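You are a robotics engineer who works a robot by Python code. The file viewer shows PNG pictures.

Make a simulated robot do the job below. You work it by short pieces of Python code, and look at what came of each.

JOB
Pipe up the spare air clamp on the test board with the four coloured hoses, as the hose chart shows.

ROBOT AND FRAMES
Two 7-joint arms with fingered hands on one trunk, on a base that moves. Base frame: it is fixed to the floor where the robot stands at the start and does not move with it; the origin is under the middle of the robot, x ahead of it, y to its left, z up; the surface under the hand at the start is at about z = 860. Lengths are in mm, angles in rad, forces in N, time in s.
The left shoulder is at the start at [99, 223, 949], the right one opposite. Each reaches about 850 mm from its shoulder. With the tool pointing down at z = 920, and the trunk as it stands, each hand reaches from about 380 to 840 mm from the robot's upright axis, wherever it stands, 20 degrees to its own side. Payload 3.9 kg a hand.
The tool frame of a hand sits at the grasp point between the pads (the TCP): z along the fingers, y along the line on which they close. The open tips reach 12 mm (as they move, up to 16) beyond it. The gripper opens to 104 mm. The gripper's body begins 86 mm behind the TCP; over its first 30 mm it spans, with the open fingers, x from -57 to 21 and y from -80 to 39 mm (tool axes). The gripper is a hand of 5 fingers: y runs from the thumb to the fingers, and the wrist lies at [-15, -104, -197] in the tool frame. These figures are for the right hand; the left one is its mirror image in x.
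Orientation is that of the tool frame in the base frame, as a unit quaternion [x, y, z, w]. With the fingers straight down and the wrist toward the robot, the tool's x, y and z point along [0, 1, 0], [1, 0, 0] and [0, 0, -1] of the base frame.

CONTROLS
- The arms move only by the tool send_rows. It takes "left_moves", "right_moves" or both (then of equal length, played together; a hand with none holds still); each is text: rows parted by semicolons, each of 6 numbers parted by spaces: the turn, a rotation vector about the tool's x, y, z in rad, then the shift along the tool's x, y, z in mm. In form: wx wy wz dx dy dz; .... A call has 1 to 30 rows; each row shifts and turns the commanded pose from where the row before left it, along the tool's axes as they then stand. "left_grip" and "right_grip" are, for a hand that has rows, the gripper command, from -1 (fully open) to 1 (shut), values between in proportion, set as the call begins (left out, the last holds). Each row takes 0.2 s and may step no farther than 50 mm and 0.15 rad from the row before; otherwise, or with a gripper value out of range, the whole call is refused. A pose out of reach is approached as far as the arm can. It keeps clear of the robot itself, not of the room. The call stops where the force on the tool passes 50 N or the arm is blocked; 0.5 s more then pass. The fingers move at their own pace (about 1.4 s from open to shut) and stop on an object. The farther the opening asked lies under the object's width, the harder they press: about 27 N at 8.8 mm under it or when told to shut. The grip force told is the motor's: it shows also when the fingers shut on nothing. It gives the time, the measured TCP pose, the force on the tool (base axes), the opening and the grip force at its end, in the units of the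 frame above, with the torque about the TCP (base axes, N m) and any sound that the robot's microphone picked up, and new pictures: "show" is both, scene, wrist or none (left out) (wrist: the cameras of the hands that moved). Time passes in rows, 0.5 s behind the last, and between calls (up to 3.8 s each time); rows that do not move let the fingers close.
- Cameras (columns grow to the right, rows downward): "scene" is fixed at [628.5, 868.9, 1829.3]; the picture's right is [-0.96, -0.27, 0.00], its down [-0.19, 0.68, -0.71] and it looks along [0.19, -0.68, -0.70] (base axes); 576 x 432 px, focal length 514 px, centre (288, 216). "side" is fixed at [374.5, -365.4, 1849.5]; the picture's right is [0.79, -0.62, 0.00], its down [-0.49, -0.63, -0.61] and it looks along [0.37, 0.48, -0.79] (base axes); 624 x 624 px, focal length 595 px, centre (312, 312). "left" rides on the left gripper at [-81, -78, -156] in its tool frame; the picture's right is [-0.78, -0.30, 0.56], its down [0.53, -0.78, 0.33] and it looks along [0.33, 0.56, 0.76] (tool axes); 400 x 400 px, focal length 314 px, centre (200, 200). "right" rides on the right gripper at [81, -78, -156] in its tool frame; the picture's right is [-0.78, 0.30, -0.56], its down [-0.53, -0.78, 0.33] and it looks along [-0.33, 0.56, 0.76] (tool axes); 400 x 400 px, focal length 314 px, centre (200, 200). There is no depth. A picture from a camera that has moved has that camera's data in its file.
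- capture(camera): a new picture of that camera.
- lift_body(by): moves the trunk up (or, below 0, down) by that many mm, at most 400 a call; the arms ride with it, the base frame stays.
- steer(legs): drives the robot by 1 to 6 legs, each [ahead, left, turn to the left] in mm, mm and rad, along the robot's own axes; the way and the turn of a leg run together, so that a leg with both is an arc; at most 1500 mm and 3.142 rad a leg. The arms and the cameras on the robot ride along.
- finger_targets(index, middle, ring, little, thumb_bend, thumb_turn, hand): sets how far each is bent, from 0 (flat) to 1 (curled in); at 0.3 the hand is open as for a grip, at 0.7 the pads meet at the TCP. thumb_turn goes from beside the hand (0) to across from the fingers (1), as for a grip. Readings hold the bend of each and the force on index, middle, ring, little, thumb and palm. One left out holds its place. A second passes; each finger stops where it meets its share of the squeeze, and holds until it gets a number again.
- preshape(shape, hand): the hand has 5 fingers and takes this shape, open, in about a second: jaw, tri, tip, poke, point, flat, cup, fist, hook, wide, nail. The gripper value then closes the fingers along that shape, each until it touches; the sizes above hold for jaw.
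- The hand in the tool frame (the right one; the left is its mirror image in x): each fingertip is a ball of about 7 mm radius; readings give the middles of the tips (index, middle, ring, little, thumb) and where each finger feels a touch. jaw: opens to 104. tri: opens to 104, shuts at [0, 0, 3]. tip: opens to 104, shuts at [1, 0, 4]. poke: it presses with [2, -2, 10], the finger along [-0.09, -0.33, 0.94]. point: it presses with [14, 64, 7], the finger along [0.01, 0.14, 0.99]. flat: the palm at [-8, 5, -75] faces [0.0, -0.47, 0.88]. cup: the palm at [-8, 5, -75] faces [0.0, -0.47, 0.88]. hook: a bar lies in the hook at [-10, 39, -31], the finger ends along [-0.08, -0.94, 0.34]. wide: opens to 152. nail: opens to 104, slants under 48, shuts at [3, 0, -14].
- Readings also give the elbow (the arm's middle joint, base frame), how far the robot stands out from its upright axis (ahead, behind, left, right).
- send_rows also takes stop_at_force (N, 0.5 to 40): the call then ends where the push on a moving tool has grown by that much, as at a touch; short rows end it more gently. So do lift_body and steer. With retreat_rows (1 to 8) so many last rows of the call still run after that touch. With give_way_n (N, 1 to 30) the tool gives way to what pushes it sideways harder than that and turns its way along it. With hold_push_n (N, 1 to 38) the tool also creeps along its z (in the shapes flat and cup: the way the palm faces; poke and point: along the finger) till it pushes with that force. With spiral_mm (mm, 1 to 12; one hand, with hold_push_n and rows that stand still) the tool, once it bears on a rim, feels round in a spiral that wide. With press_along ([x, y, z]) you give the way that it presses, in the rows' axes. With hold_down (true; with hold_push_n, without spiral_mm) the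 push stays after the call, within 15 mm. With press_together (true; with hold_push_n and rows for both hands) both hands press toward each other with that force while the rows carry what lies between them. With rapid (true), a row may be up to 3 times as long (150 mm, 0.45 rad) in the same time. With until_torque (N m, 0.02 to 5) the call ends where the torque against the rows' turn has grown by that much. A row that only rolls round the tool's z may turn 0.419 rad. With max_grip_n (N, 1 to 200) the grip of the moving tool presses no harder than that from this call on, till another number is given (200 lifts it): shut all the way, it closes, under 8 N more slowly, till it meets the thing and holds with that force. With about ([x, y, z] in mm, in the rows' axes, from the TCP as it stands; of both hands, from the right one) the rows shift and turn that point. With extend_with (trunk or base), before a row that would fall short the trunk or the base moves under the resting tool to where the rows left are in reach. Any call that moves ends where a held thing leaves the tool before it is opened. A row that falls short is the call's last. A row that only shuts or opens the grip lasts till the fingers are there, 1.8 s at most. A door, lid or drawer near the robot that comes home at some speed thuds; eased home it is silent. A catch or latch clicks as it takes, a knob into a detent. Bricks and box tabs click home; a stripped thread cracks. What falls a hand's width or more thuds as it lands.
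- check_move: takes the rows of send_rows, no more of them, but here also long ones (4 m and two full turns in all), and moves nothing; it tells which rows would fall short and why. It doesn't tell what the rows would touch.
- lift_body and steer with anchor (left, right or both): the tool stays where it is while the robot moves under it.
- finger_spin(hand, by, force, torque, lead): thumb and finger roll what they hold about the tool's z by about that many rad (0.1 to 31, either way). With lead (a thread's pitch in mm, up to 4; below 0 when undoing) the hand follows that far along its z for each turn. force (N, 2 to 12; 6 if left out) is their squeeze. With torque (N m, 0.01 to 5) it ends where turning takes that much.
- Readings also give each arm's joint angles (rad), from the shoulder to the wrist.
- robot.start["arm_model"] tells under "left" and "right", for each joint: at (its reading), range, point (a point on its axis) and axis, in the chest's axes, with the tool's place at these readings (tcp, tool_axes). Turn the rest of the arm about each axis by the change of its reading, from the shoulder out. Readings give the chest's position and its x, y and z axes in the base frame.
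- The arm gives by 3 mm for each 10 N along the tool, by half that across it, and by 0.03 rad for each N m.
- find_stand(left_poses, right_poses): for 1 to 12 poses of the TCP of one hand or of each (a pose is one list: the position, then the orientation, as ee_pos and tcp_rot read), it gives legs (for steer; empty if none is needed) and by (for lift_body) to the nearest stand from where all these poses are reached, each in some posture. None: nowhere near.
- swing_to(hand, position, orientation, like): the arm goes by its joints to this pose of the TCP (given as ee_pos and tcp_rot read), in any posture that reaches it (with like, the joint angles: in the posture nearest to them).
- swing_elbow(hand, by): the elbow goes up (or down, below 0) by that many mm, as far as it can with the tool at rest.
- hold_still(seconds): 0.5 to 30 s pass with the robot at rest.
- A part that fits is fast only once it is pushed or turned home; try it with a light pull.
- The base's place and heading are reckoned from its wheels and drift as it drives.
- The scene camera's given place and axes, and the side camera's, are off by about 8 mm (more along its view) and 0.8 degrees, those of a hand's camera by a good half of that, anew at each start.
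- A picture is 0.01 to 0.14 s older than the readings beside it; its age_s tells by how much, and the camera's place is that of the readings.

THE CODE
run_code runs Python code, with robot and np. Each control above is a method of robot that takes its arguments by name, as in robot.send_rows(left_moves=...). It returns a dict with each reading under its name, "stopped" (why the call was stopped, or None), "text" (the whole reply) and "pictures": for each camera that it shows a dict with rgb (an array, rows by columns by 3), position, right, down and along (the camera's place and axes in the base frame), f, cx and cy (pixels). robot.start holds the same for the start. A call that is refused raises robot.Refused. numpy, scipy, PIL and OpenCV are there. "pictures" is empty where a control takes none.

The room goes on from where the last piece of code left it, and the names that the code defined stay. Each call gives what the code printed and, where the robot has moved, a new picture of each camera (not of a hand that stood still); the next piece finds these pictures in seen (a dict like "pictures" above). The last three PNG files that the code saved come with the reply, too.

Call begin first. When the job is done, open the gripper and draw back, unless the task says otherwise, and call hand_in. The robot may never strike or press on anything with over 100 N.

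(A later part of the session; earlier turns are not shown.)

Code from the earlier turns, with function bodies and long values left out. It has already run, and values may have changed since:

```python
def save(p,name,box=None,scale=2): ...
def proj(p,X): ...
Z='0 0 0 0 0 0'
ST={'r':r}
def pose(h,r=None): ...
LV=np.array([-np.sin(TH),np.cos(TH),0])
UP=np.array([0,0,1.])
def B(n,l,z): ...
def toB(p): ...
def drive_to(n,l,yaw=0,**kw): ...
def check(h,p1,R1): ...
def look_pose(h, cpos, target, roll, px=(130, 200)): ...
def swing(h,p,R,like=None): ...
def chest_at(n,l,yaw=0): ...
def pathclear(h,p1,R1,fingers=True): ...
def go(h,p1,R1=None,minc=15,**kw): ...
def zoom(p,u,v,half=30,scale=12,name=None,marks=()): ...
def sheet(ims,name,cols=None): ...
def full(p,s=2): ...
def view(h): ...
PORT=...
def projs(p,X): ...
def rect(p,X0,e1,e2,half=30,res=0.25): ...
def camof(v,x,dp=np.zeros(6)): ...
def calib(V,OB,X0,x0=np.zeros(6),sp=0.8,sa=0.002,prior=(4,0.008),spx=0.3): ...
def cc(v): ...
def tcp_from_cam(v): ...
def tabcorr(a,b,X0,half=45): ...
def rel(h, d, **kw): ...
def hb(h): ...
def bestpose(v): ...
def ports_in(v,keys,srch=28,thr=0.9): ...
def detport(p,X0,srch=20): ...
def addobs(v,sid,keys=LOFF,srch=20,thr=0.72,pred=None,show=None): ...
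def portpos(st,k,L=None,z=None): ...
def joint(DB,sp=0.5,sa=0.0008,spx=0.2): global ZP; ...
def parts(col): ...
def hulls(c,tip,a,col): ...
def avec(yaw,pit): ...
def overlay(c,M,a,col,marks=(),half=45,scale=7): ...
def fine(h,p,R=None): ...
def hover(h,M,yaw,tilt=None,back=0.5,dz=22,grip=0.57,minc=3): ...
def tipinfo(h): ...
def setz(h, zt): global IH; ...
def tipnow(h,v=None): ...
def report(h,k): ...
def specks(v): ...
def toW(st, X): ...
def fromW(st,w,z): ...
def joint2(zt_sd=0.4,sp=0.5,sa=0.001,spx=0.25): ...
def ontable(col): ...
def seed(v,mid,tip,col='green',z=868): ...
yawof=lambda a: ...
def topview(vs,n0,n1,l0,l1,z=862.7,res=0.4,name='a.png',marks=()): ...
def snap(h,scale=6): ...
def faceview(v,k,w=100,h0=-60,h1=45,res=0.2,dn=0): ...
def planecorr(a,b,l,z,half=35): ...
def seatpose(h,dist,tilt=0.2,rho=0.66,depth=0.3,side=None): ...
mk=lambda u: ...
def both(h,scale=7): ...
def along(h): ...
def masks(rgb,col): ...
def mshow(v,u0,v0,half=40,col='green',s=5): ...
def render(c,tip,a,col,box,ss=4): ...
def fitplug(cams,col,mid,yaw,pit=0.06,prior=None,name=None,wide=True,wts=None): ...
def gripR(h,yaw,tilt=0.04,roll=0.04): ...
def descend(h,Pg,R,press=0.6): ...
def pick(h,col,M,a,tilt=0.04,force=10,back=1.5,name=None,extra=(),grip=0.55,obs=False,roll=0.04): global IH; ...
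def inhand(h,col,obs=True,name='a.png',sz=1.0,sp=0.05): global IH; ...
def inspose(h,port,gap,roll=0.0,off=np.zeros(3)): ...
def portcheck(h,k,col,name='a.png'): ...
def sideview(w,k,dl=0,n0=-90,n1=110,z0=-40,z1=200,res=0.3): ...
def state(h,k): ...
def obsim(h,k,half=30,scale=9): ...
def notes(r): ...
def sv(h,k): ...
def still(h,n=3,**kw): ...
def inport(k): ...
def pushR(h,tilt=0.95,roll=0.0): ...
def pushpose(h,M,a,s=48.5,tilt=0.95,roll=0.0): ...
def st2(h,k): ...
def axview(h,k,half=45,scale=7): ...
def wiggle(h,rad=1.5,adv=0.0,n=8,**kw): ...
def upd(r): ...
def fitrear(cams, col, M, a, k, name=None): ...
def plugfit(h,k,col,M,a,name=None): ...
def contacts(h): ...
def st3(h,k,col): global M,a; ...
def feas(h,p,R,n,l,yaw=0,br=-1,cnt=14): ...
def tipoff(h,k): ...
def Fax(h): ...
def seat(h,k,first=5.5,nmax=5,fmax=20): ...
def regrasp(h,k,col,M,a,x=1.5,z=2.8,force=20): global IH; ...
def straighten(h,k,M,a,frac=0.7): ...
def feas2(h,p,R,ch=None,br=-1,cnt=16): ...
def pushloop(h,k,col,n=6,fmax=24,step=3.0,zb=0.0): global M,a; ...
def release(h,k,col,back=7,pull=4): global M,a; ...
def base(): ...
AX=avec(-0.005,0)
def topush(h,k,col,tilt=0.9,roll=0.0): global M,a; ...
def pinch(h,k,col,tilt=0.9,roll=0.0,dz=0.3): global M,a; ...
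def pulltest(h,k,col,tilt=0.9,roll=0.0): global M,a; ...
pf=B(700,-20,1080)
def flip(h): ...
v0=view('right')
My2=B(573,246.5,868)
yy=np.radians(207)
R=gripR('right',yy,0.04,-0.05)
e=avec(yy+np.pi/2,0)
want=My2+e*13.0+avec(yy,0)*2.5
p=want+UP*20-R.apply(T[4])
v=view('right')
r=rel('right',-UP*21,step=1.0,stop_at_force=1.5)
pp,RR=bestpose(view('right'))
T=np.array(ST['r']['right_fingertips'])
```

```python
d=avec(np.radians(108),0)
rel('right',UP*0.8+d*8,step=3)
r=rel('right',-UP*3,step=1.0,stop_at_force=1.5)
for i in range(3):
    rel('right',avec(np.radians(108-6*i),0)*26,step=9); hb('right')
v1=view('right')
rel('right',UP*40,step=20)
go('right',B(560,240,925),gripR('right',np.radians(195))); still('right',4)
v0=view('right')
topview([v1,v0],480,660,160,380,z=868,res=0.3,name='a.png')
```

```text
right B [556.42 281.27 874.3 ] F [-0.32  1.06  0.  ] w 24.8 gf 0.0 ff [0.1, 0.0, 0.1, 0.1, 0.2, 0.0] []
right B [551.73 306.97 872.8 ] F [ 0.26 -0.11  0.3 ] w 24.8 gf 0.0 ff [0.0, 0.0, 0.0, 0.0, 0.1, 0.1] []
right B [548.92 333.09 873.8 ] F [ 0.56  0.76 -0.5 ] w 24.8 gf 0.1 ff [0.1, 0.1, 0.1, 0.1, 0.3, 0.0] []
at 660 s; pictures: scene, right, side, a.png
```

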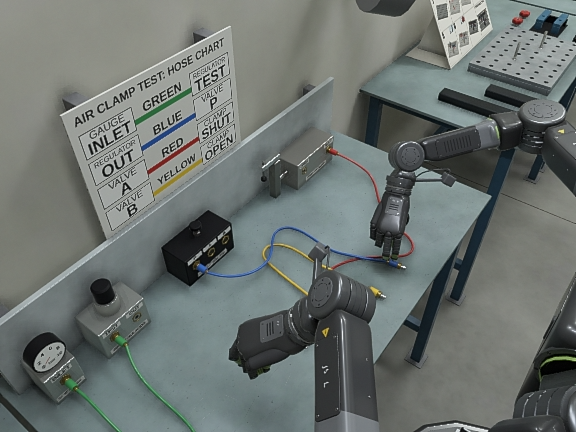

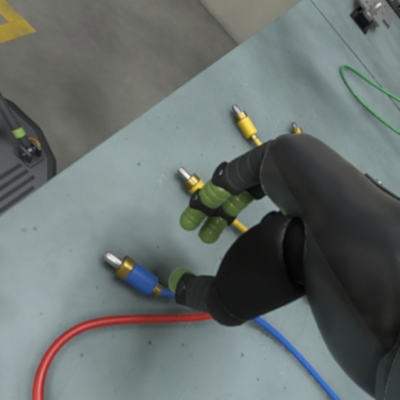

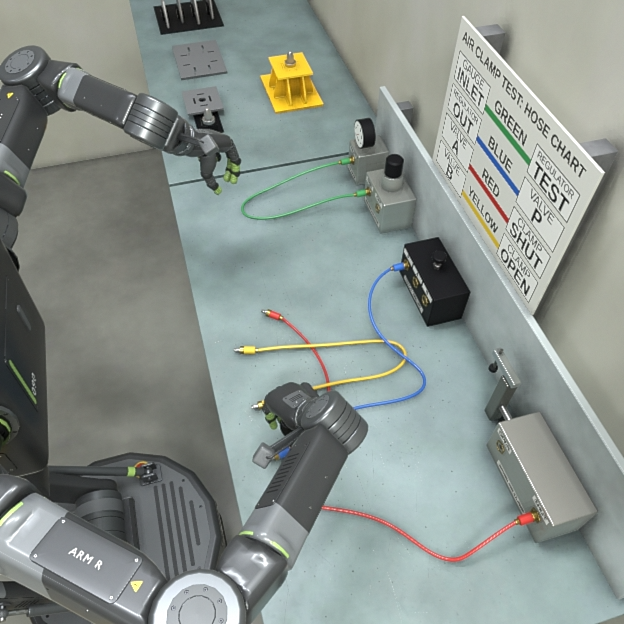

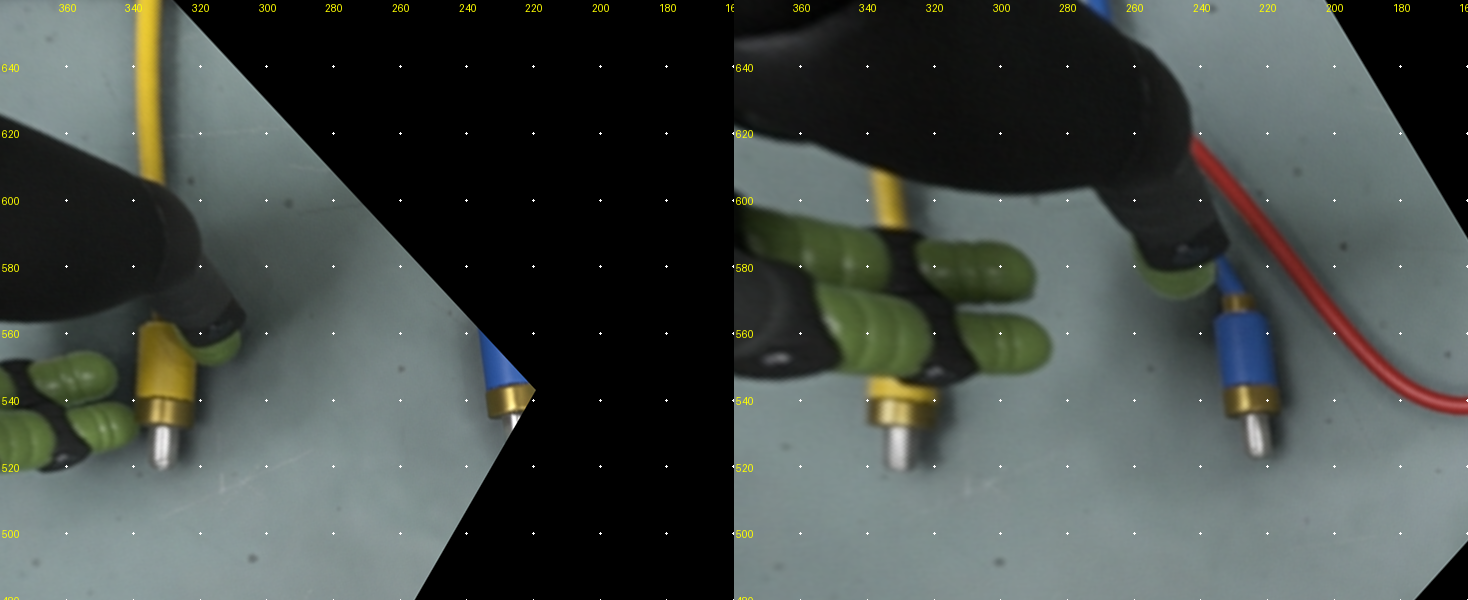

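```python
go('left',B(540,830,1080))
v0=view('right')
Mb1,ab1=fitplug([cc(v0)],'blue',B(553,226,868),np.radians(189),prior=ontable('blue'))
Mb1,ab1=pick('right','blue',Mb1,ab1,back=2.8,name='a.png',grip=0.57,roll=0.06)
```

```text
fit mid [551.26 226.29 868.14] yaw 188.8 pitch 3.1 tip [521.65 221.72 869.75] cost 73
off by [ 0.4  -0.21  3.46] 0.001104657050337625
fit mid [550.66 227.66 868.06] yaw -171.2 pitch 3.2 tip [521.06 223.1  869.75] cost 101
STOPPED stopped in row 6 (right hand): the force on the tool changed by as much as was asked; the commanded pose now lies on the row's line, as far along as the tool got
down at [553.   229.13 872.74] want [553.43 228.09 868.06]
right B [553.97 229.55 873.4 ] F [-0.24 -0.74  2.5 ] w 22.5 gf 0.2 ff [0.0, 0.1, 0.0, 0.1, 1.2, 0.1] []
[None, None, None, None, [4.5, -22.2, 12.0]]
t 667.8 w 10.2 gf 10.6 ff [4.2 4.7 8.6] tips [  8.8  10.8   4.3  -7.1  11.    4.3  -0.1 -13.3   2.6] touch [[10.1, 7.5, 4.9], [-8.2, 6.5, 4.8], [0.3, -7.5, 4.5]]
fit mid [550.51 228.17 867.99] yaw -171.3 pitch 3.0 tip [520.89 223.65 869.55] cost 99
in tool [ 2.45 -0.77  4.62] [99.98  1.11 -1.35]
at 668 s; pictures: scene, right, left, side, a.png
```

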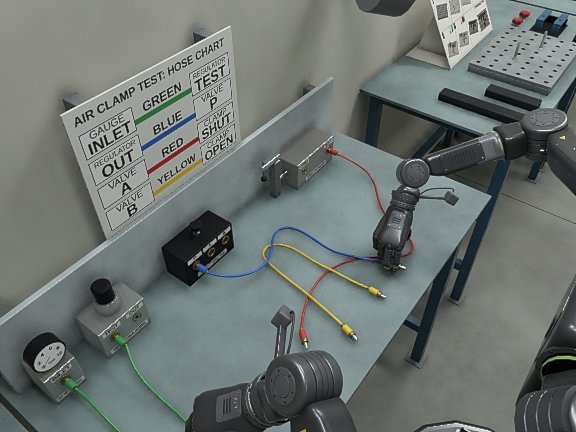

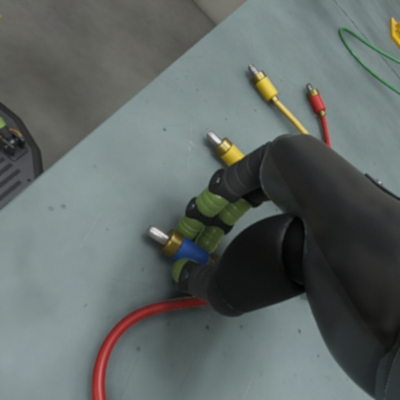

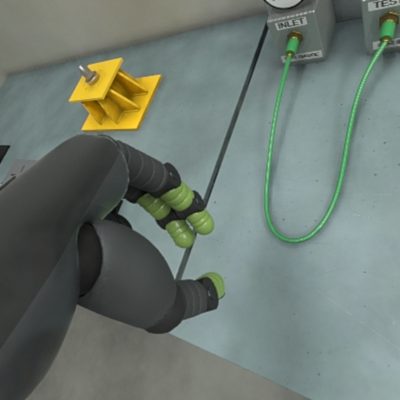

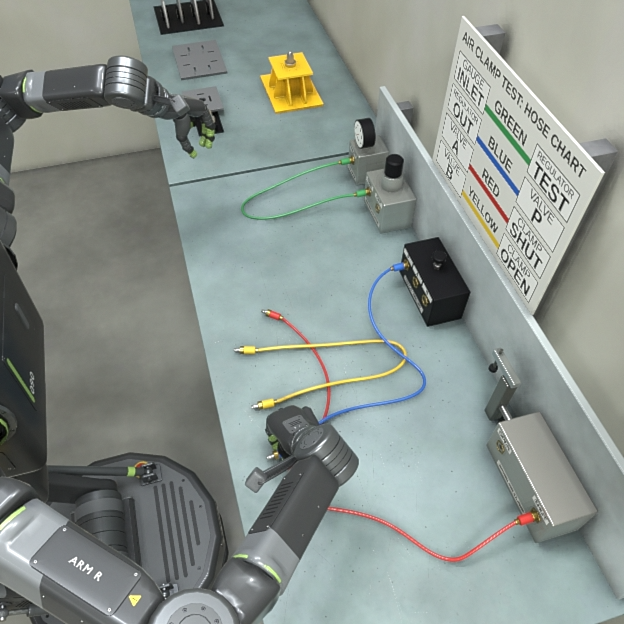

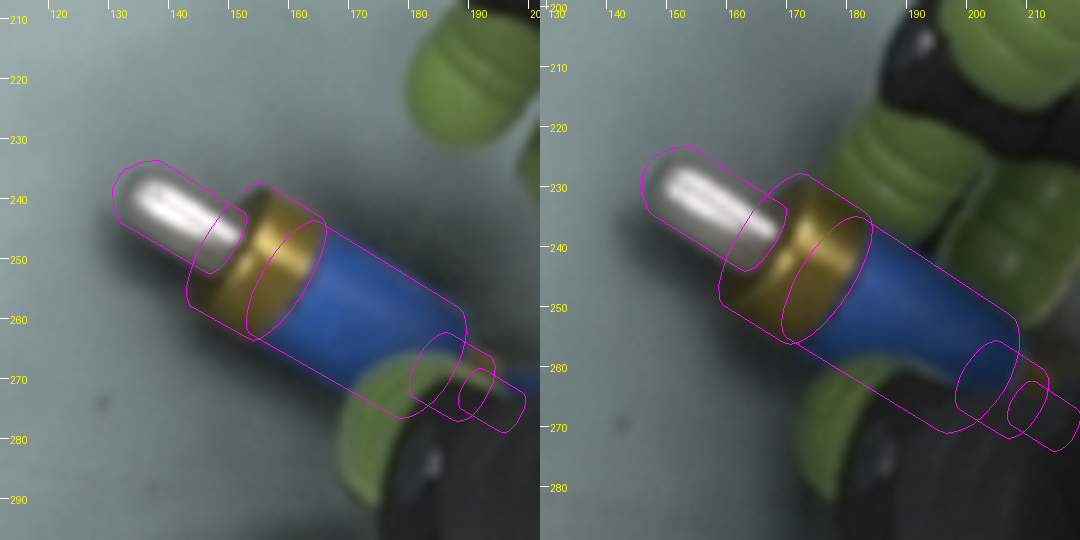

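```python
for n,l,yw in [(290,660,0.3),(290,660,0.45),(300,660,0.35),(270,700,0.4)]:
    print(n,l,yw,feas('right',PORT['OUT']-AX*19,gripR('right',0,0.04,-0.1),n,l,yw,cnt=10))
rel('right',UP*30,step=12)
for n,l,z,y in [(550,290,955,178),(545,440,970,150),(565,570,960,120)]:
    r=go('right',B(n,l,z),gripR('right',np.radians(y)),minc=5,step=35,astep=0.12); tipinfo('right')
    if r['stopped']: break
hb('right');print(ST['r']['right_joint angles'])
```

```text
290 660 0.3 (np.float64(0.1), array([ 1.51, -0.  , -1.6 ,  0.66,  1.19, -1.91,  2.51]))
290 660 0.45 (np.float64(0.11), array([ 1.57,  0.28, -1.74,  0.97,  1.38, -1.89,  2.71]))
300 660 0.35 (np.float64(0.06), array([ 1.51,  0.13, -1.59,  0.85,  1.22, -1.95,  2.63]))
270 700 0.4 (np.float64(0.18), array([ 1.61,  0.28, -1.82,  0.93,  1.42, -1.83,  2.61]))
t 669.9 w 10.1 gf 9.6 ff [4.  4.6 8.3] tips [  8.8  10.8   4.3  -7.1  11.    4.3  -0.1 -13.3   2.6] touch [[10.3, 6.9, 5.0], [-7.7, 5.6, 4.6], [0.5, -7.7, 4.2]]
off by [-1.19 -1.34  2.7 ] 0.00933329592232143
t 671.5 w 10.1 gf 10.5 ff [3.9 4.5 8.3] tips [  8.8  10.8   4.3  -7.1  11.    4.3  -0.1 -13.3   2.6] touch [[9.4, 7.2, 5.1], [-7.5, 5.4, 5.2], [0.5, -7.4, 3.7]]
t 673.2 w 10.1 gf 9.9 ff [3.9 4.5 8.1] tips [  8.8  10.8   4.3  -7.1  11.    4.3  -0.1 -13.3   2.6] touch [[10.7, 6.7, 5.5], [-8.5, 5.7, 5.0], [-0.2, -8.3, 4.6]]
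right B [565.22 568.95 957.9 ] F [ 0.3 -0.2  0. ] w 10.1 gf 9.9 ff [3.9, 4.5, 0.1, 0.1, 8.1, 0.1] []
[1.775, -0.079, -1.81, 1.588, 1.042, -1.049, 1.384]
at 673 s; pictures: scene, right, side
```

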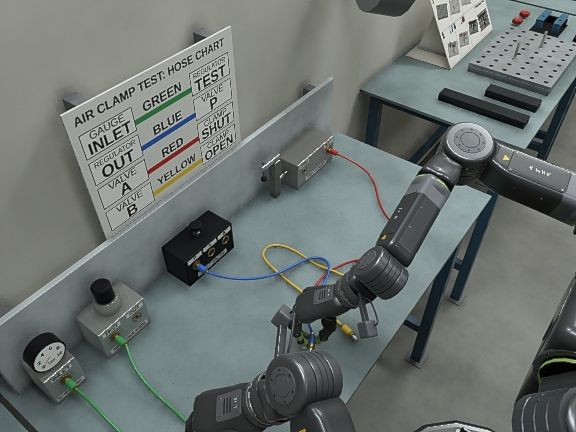

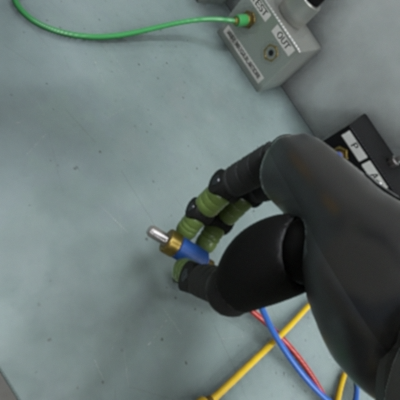

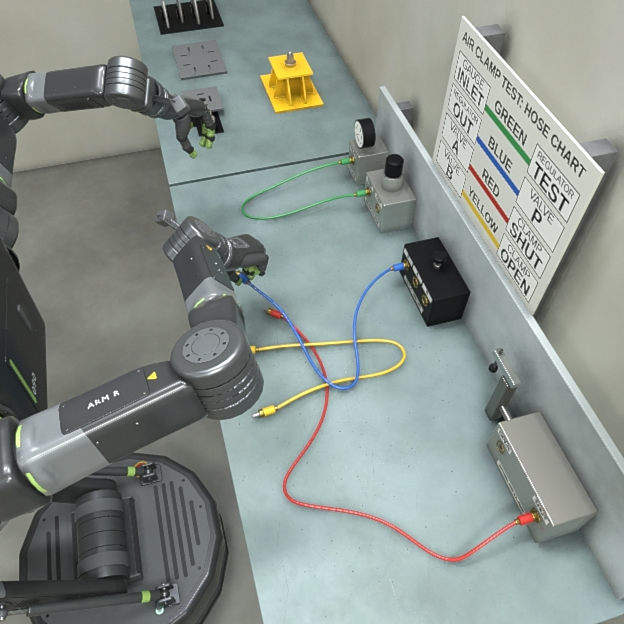

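```python
go('right',B(590,560,940),gripR('right',np.radians(95)),minc=5,step=35)
r=drive_to(190,530); print(r['stopped'],base()); tipinfo('right')
go('right',B(720,725,925),gripR('right',np.radians(55)),minc=5,step=35); tipinfo('right')
hb('right');print(ST['r']['right_joint angles'])
```

```text
None (np.float64(184.24221767131579), np.float64(527.471947337065), np.float64(0.005832143160089731))
t 676.8 w 10.1 gf 10.5 ff [3.9 4.5 8.3] tips [  8.8  10.8   4.3  -7.1  11.    4.3  -0.1 -13.3   2.6] touch [[9.2, 6.1, 4.8], [-8.3, 5.4, 5.5], [-0.1, -7.8, 4.2]]
   >> ['right hand out of reach, approached as far as the arm can: row 5 (row 5: joint 2 at its end (1 is at the shoulder); short by 11.0 mm and 0.087 rad)']
off by [-23.23  -3.85   3.4 ] 0.21488756101617645
t 678.3 w 10.1 gf 9.9 ff [3.9 4.6 8.2] tips [  8.8  10.8   4.3  -7.1  11.    4.3  -0.1 -13.3   2.6] touch [[10.4, 6.7, 5.6], [-7.5, 7.2, 5.2], [0.2, -8.5, 3.7]]
right B [696.77 721.15 928.4 ] F [-1.3   0.56  0.  ] w 10.1 gf 9.9 ff [3.9, 4.6, 0.0, 0.0, 8.2, 0.1] []
[1.477, -0.401, -1.58, 0.946, 0.766, -1.623, 1.758]
at 678 s; pictures: scene, right, left, side
```

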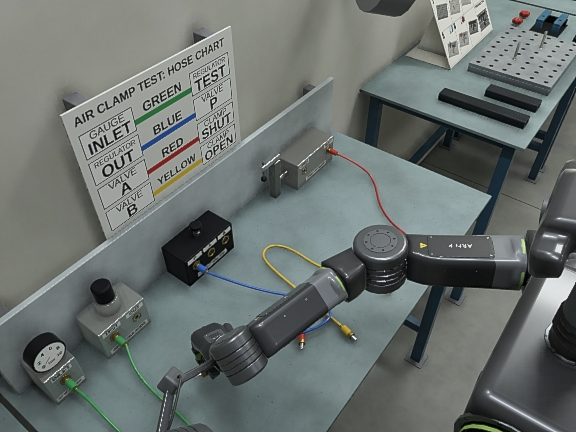

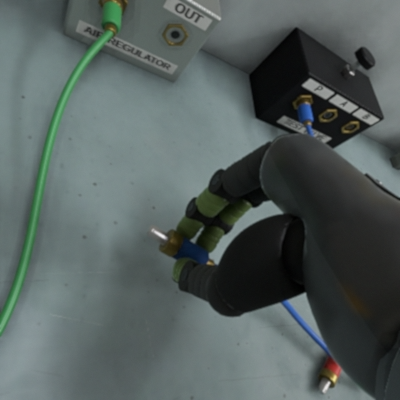

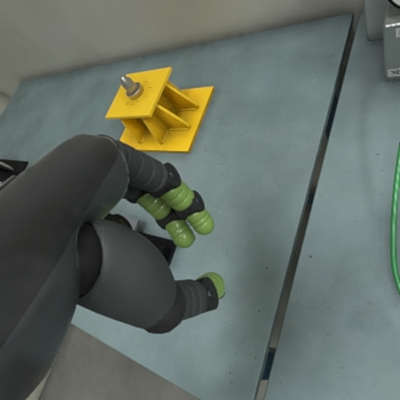

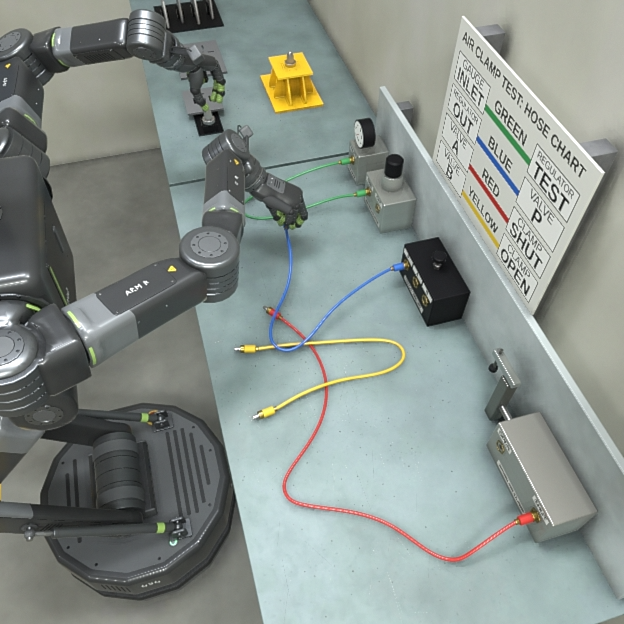

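```python
r=drive_to(285,668,0.35,anchor='right'); print(r['stopped'],base()); tipinfo('right'); hb('right'); print(ST['r']['right_joint angles'])
VS=[]
for (n,l,z,y,t) in [(770,715,930,25,0.45)]:
    R=gripR('right',np.radians(y),t,0)
    print(check('right',B(n,l,z),R)[:150])
    go('right',B(n,l,z),R,minc=5,astep=0.14); still('right',1)
    v=view('right');VS.append(v);print('cam',toB(v['position']),[proj(cc(v),PORT[k]).round() for k in ('OUT',)]);o=ports_in(v,['OUT'],15,0.3)
tipinfo('right');print(ST['r']['right_joint angles'])
```

```text
None (np.float64(257.8965650649768), np.float64(675.2351603165272), np.float64(0.3468321431600897))
t 685.1 w 10.3 gf 9.7 ff [4.7 3.8 8.3] tips [  8.3  10.6   2.3  -8.6  10.7   4.5  -0.1 -13.3   2.6] touch [[10.2, 6.0, 4.0], [-8.8, 5.9, 4.3], [-0.1, -8.2, 4.6]]
right B [695.92 718.98 929.2 ] F [0.07 0.35 0.2 ] w 10.3 gf 9.7 ff [4.7, 3.8, 0.0, 0.1, 8.3, 0.0] []
[1.457, 0.476, -1.578, 2.096, 0.869, -2.012, 2.253]
every row is in reach
right fingertips at the last pose, as now bent (base frame): [[990.0, 367.0, 931.0], [975.0, 366.0, 922.0], [929.0, 379.0, 979.0
cam [ 741.56  788.74 1105.  ] [array([ 58., 140.])]
OUT [908.65 719.6  914.9 ] 0.988
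t 687.4 w 10.2 gf 10.0 ff [3.9 4.8 8.3] tips [  8.3  10.6   2.3  -8.6  10.7   4.5  -0.1 -13.3   2.6] touch [[9.3, 6.0, 4.0], [-8.7, 6.0, 5.1], [0.3, -7.8, 4.2]]
[1.529, 0.424, -1.689, 1.869, 0.913, -2.011, 2.995]
at 687 s; pictures: scene, right, left, side
```

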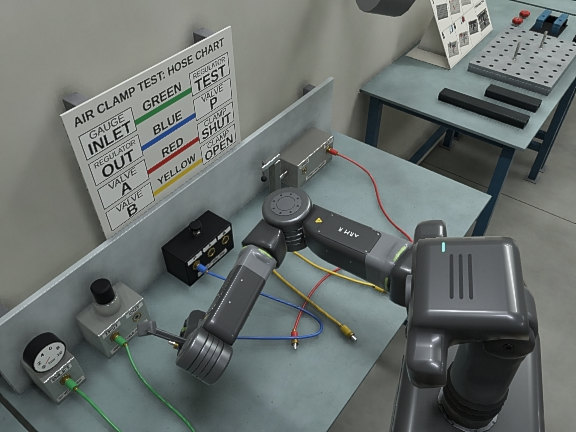

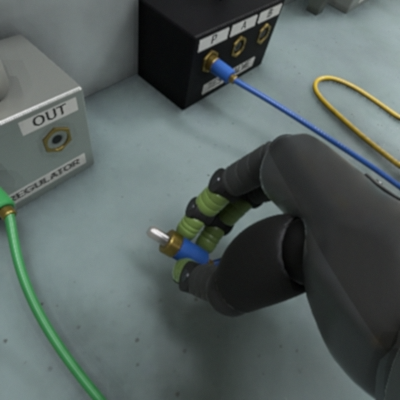

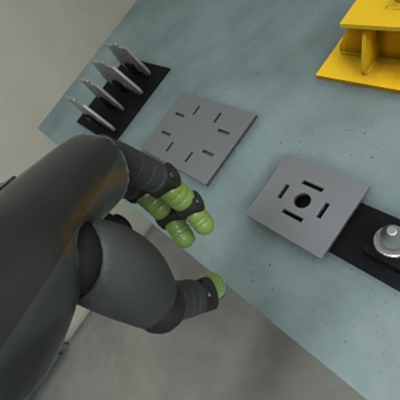

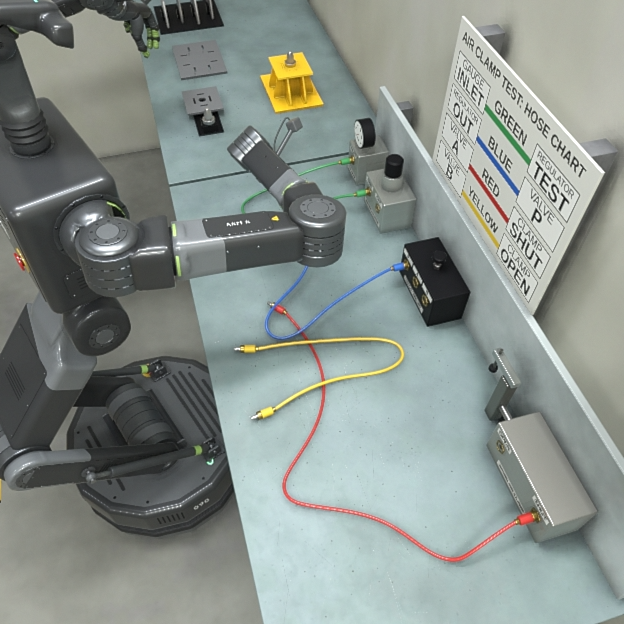

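```python
PORT['OUT']=B(908.4,719.6,914.8);AX=avec(-0.005,0)
IH=(np.array([2.45,-0.8,4.6]),np.array([1,0.0,0.0]))
for ro in (-0.1,-0.2):
    p,R=inspose('right',PORT['OUT'],-10,ro)
    print(ro,check('right',p,R)[:300]); print(feas2('right',p,R,cnt=10))
po,Ro=look_pose('left',B(760,1120,1045),B(880,740,900),-2.8,(310,150))
print(toB(po),pathclear('left',po,Ro),check('left',po,Ro)[:200])
```

```text
-0.1 every row is in reach
right fingertips at the last pose, as now bent (base frame): [[1091.0, 324.0, 916.0], [1076.0, 331.0, 915.0], [1064.0, 344.0, 986.0], [1054.0, 350.0, 991.0], [1094.0, 350.0, 918.0]]
(0.25, array([ 1.69,  0.05, -2.1 ,  0.63,  1.71, -1.76,  2.44]), array([ 664.,  591., 1187.]))
-0.2 every row is in reach
right fingertips at the last pose, as now bent (base frame): [[1091.0, 324.0, 914.0], [1076.0, 331.0, 914.0], [1061.0, 337.0, 985.0], [1051.0, 343.0, 991.0], [1093.0, 350.0, 920.0]]
(0.29, array([ 1.7 ,  0.15, -1.99,  0.77,  1.66, -1.72,  2.49]), array([ 673.,  559., 1190.]))
[ 737.77  930.6  1020.24] (87, 'h2', 'table') every row is in reach
left fingertips at the last pose, as now bent (base frame): [[1033.0, 581.0, 1001.0], [1018.0, 581.0, 1005.0], [1005.0, 646.0, 1021.0], [993.0, 652.0, 1023.0], [1034.0, 590.0, 10
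at 687 s; pictures: scene, side
```

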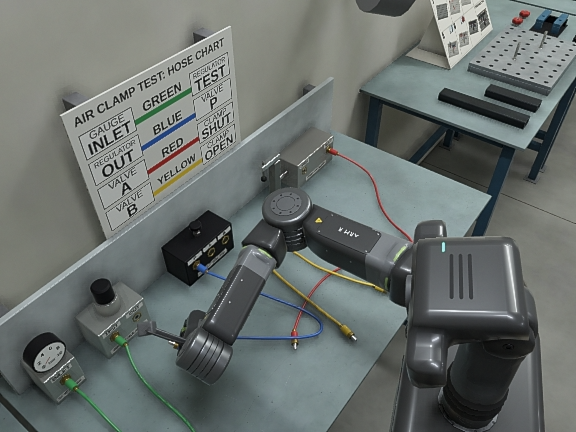

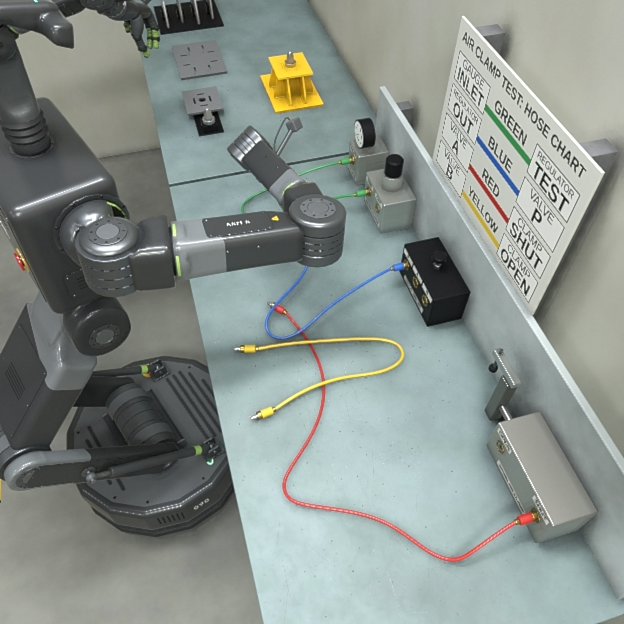

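```python
p,R=inspose('right',PORT['OUT'],24,-0.12)
go('right',p,R,minc=2,step=25,astep=0.14); tipinfo('right');print(ST['r']['right_joint angles'])
go('left',po,Ro,astep=0.14); print('elbow',toB(np.array(ST['r']['left_elbow'])),ST['r']['left_joint angles'])
v,M_,a_=inhand('right','blue',obs=True,name='a.png')
tipinfo('right')
```

```text
t 688.9 w 10.2 gf 9.6 ff [3.8 4.4 7.9] tips [  8.3  10.6   2.3  -8.6  10.7   4.5  -0.1 -13.3   2.6] touch [[10.1, 6.2, 3.6], [-9.7, 6.3, 5.2], [0.0, -8.0, 4.4]]
[1.606, 0.222, -1.707, 0.967, 1.408, -1.916, 2.641]
elbow [ 359.05 1179.67 1114.6 ] [1.367, 0.777, -1.452, 1.367, 2.55, -1.072, 1.939]
fit mid [853.83 717.94 914.51] yaw 0.7 pitch -0.8 tip [883.83 718.31 914.1 ] cost 309
in tool [ 1.21 -0.24  5.13] [99.96 -2.34  1.48]
t 692.5 w 9.9 gf 9.9 ff [3.8 4.8 8.3] tips [  8.9  10.9   4.4  -9.6   9.9   3.5  -0.1 -13.3   2.6] touch [[10.0, 5.7, 4.5], [-8.9, 6.3, 5.7], [0.7, -7.5, 4.6]]
at 693 s; pictures: scene, right, left, side, a.png
```

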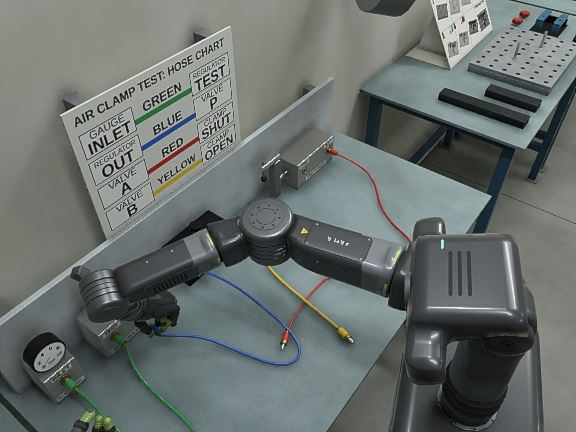

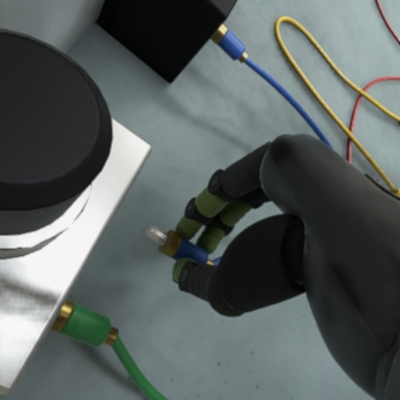

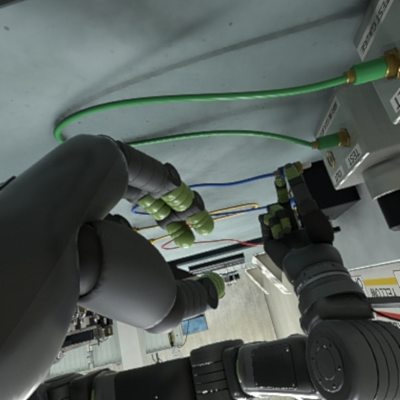

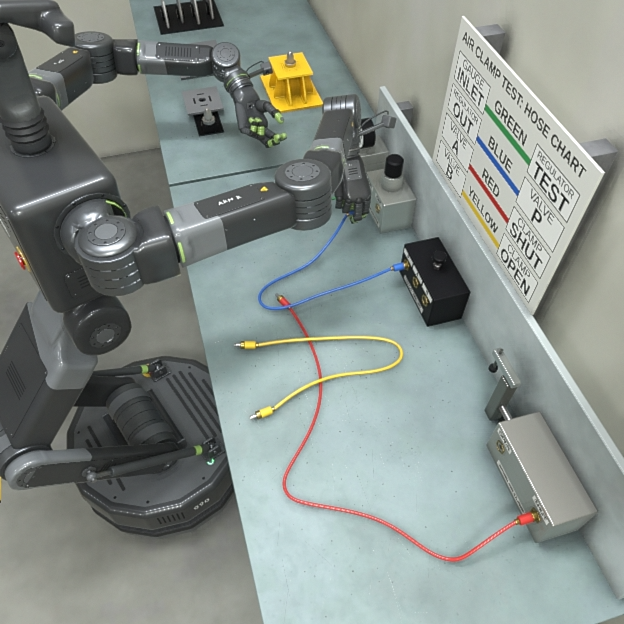

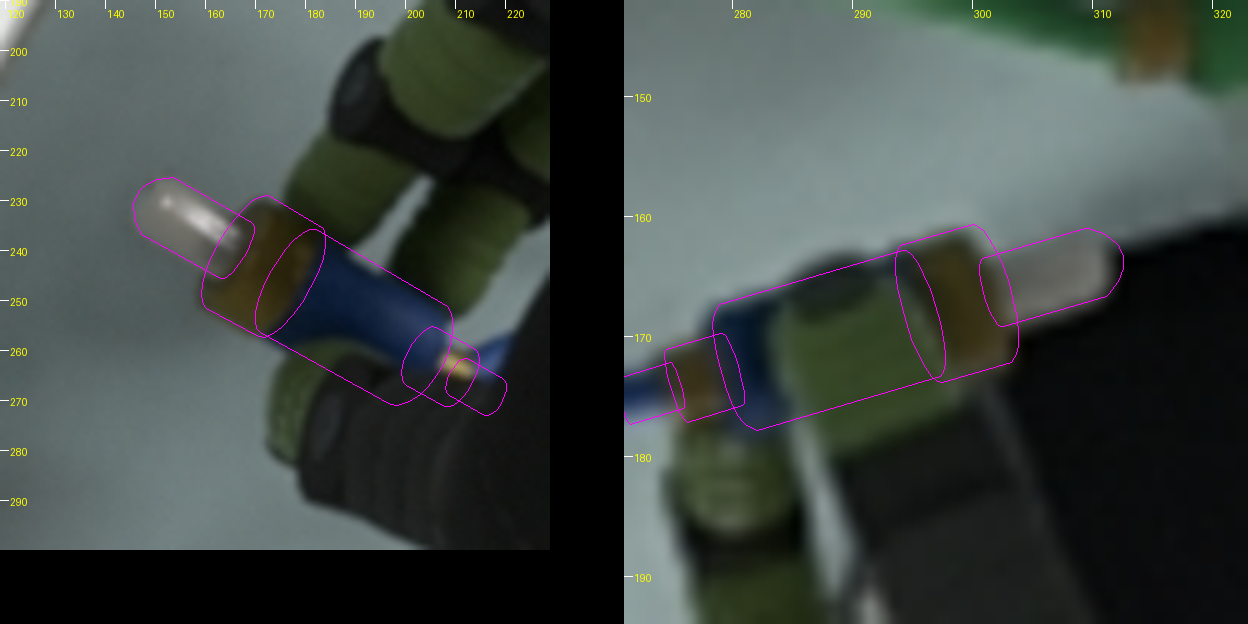

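```python
p,R=inspose('right',PORT['OUT'],6,-0.12)
fine('right',p,R); d=tipoff('right','OUT');print(d)
rel('right',-LV*d[1]-UP*d[2])
portcheck('right','OUT','blue',name='b.png')
r=rel('right',AX*12,step=0.75,stop_at_force=3.5)
state('right','OUT')
portcheck('right','OUT','blue')
```

```text
[-6.47 -0.67  0.28]
tip-port [-6.46  1.06 -0.73] axis [57.3  -0.3  -0.03]
tip-port [ 3.98  0.77 -0.95] F [-1.41 -0.24 -0.1 ] []
t 697.5 w 8.7 gf 9.7 ff [4.6 4.5 8.5] tips [  8.4  11.    4.2  -6.9  11.6   4.5  -0.7 -13.1   3.1] touch [[8.6, 5.9, 3.4], [-7.9, 6.1, 5.1], [0.5, -8.2, 4.1]]
tip-port [ 4.09  0.8  -1.44] axis [57.3  -0.26  0.06]
at 698 s; pictures: scene, right, side, b.png, a.png
```

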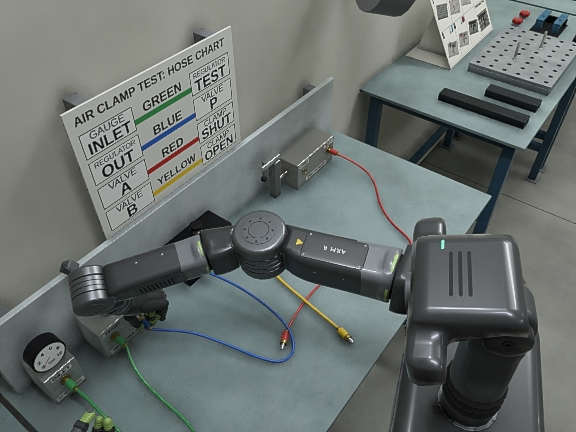

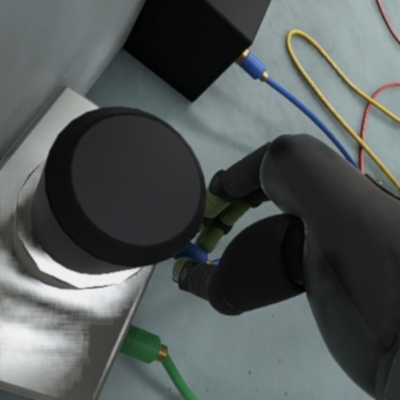

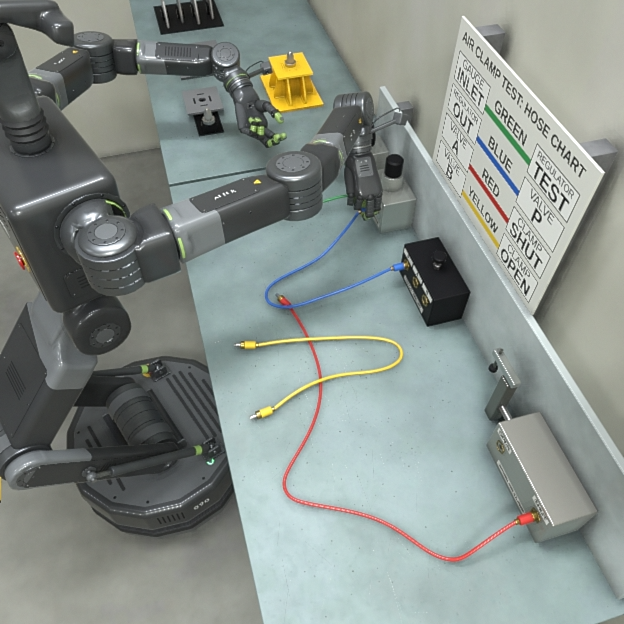

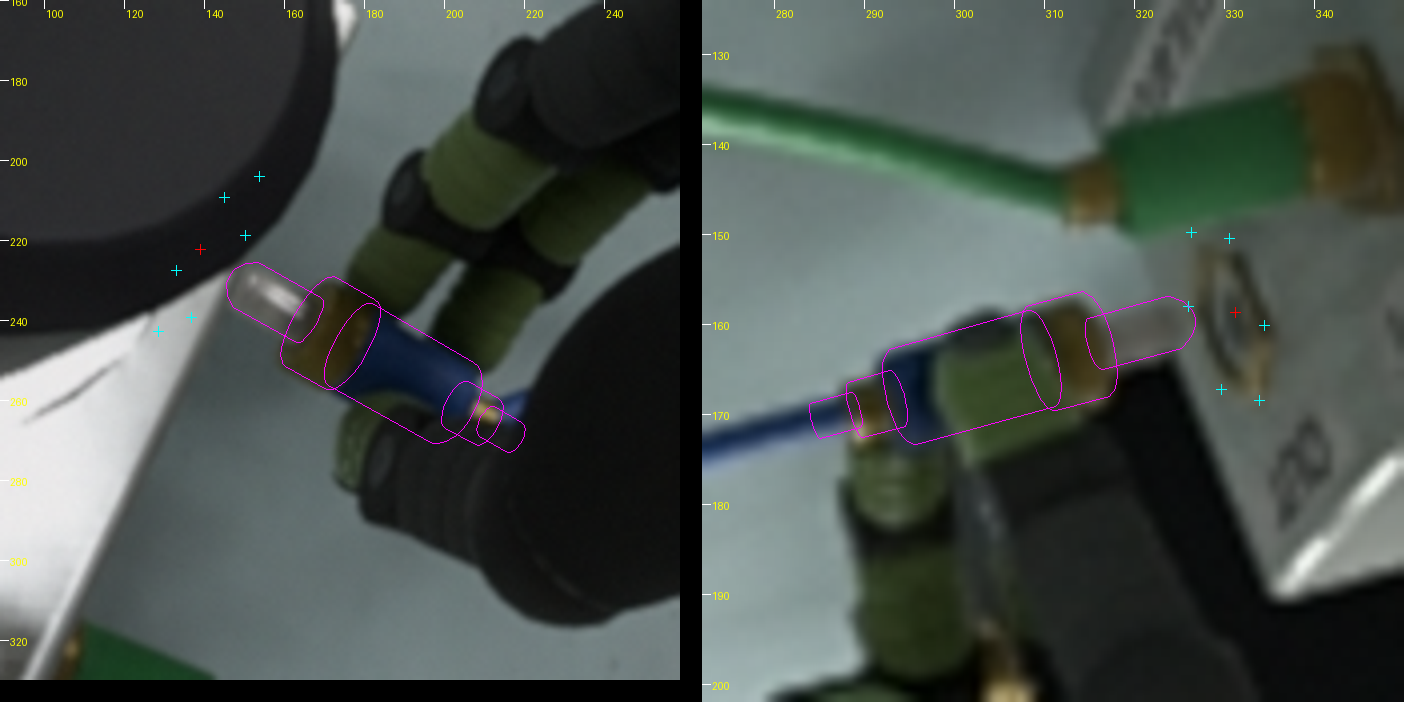

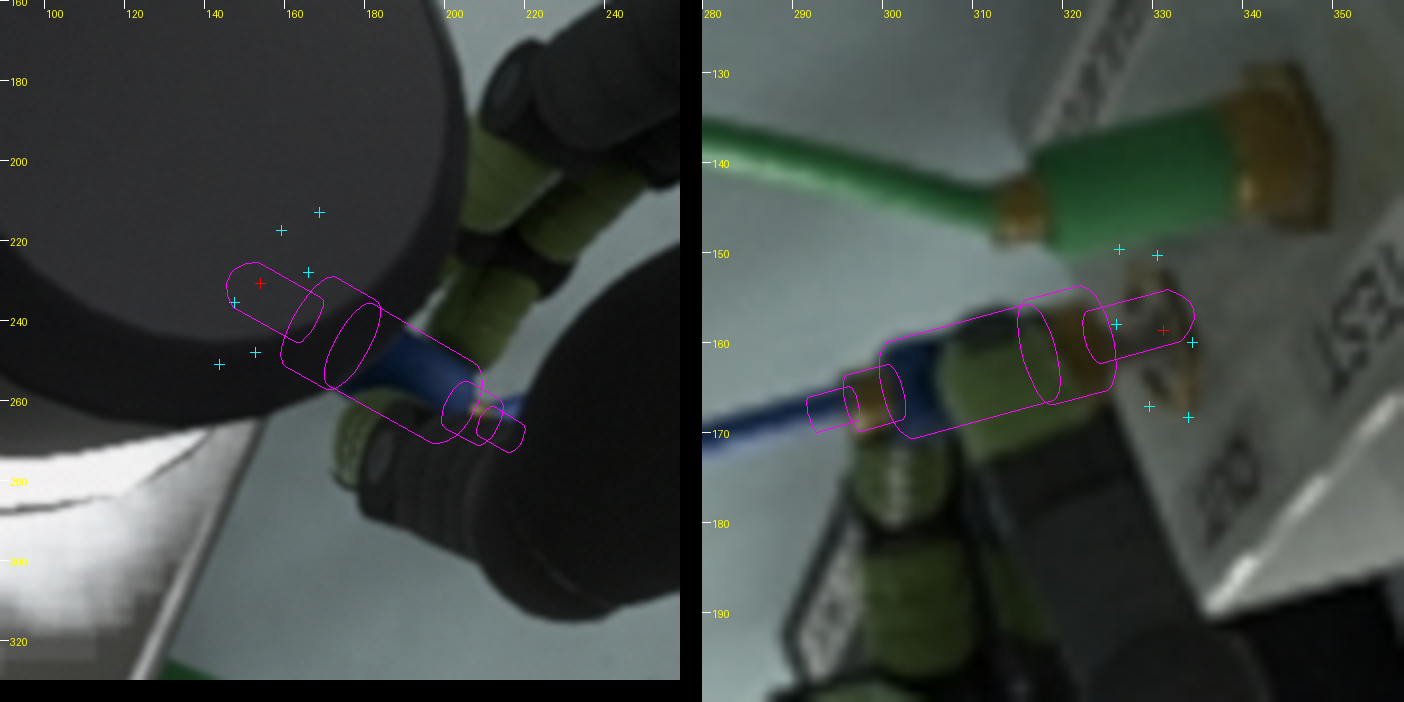

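```python
rel('right',-LV*0.6+UP*0.5)
r=rel('right',AX*7,step=0.75,stop_at_force=5.5)
state('right','OUT')
portcheck('right','OUT','blue')
```

```text
tip-port [ 9.31  0.58 -1.49] F [-6.05 -2.1  -0.1 ] []
t 700.4 w 8.7 gf 10.5 ff [5.3 5.4 8.2] tips [  8.4  11.    4.2  -6.9  11.6   4.5  -1.1 -13.1   2.6] touch [[8.8, 7.2, 4.6], [-8.0, 5.5, 4.8], [-1.7, -8.1, 3.7]]
tip-port [ 9.38  0.34 -1.77] axis [57.3  -0.12 -0.14]
at 700 s; pictures: scene, right, side, a.png
```

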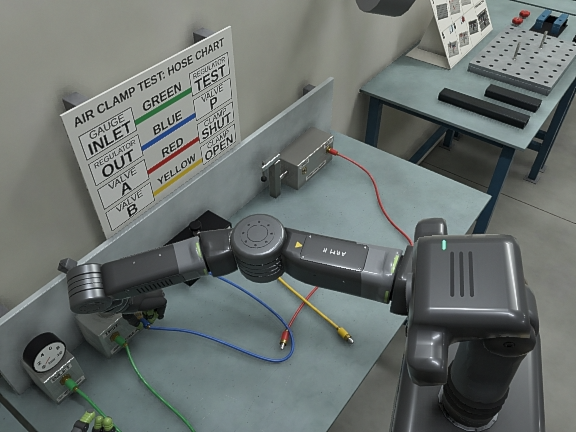

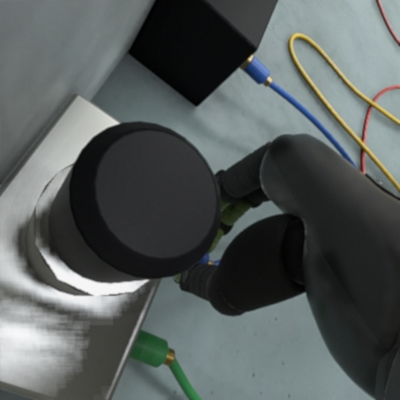

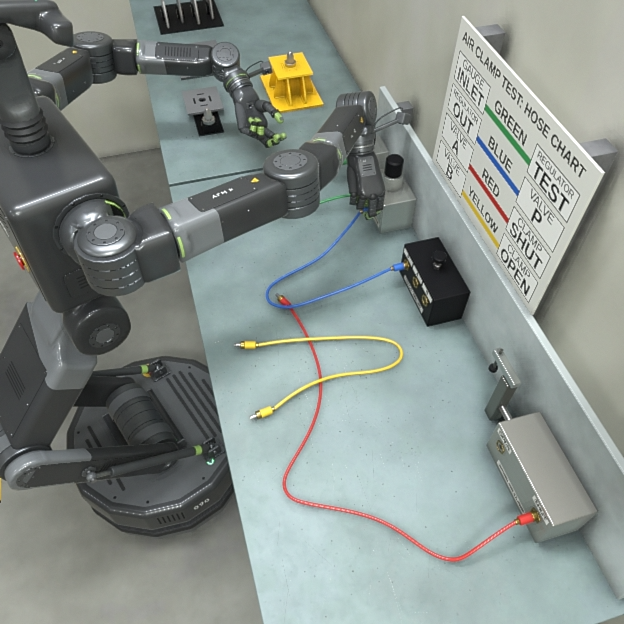

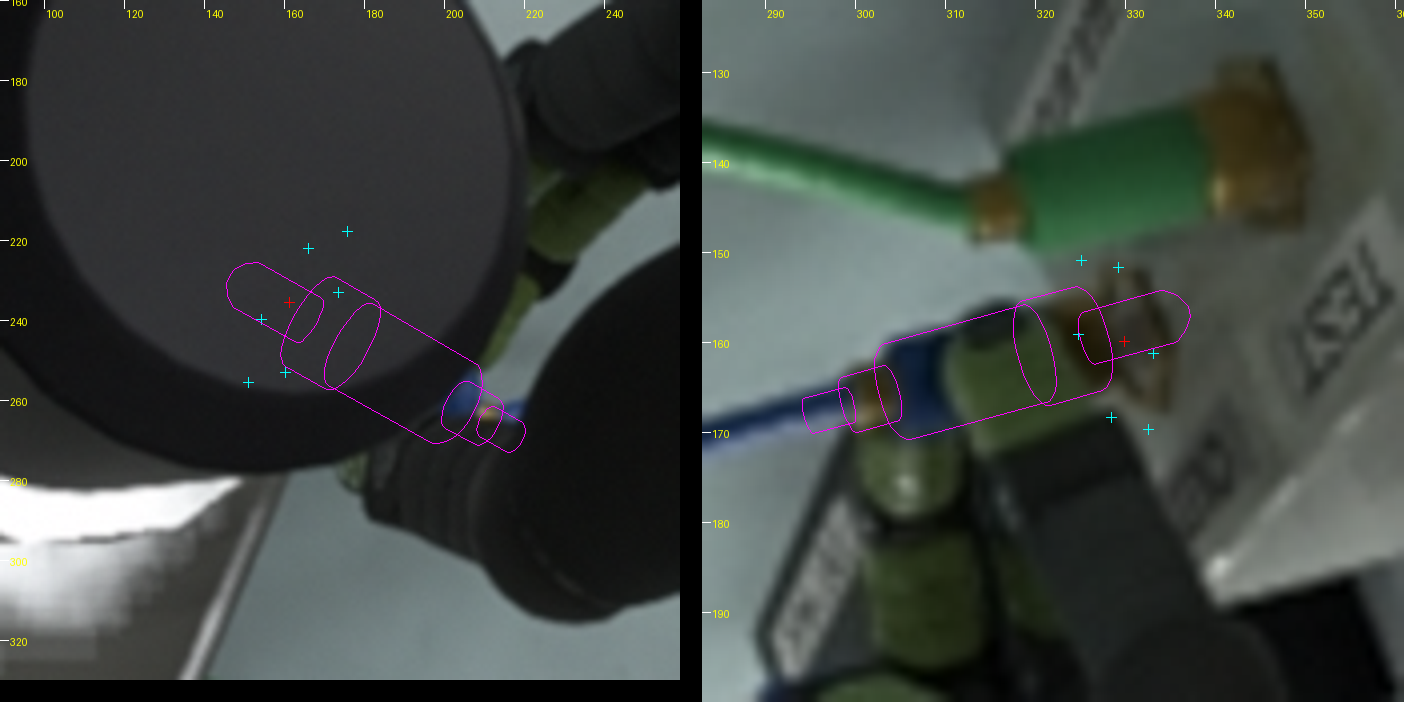

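```python
rel('right',-AX*2.0)
upd(robot.send_rows(right_moves=';'.join([Z]*3),right_grip=0.55))
rel('right',-AX*22+UP*14,step=6)
M=PORT['OUT']-AX*21-UP*1.5;a=avec(yawof(AX),0.07)
M,a=plugfit('right','OUT','blue',M,a,'a.png')
for t in (0.6,0.75,0.9):
    for ro in (0,-0.25):
        p,R=pushpose('right',M,a,49,t,ro)
        print(t,ro,feas2('right',p,R,br=1,cnt=20))
p,R=pushpose('left',M,a,49,0.9,0);print(feas2('left',p,R,br=0))
```

```text
depth 9.3 yaw -1.2 pitch 4.2 mouth 0.9 0.1 ferrule-port [-37.55   1.88  -2.66] balls-ferrule [  0.98 -20.16  15.09] [-7.24 18.22 19.58]
0.6 0 (0.09, array([ 1.55,  0.21, -1.81,  1.28, -2.16,  1.92,  0.03]), array([ 679.,  539., 1146.]))
0.6 -0.25 (0.11, array([ 1.39,  0.37, -1.5 ,  1.44, -2.34,  1.9 ,  0.04]), array([ 679.,  487., 1105.]))
0.75 0 (0.26, array([ 1.72,  0.13, -2.16,  1.34, -1.96,  1.74,  0.28]), array([ 673.,  565., 1196.]))
0.75 -0.25 (0.31, array([ 1.85,  0.2 , -2.26,  1.49, -1.87,  1.48,  0.46]), array([ 674.,  538., 1234.]))
0.9 0 (0.13, array([ 0.61, -0.27, -0.35,  1.38,  2.03,  1.76, -0.84]), array([501., 627., 917.]))
0.9 -0.25 (0.35, array([ 1.77,  0.2 , -2.21,  1.52, -2.03,  1.59,  0.61]), array([ 677.,  541., 1211.]))
None
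at 705 s; pictures: scene, right, side, a.png
```

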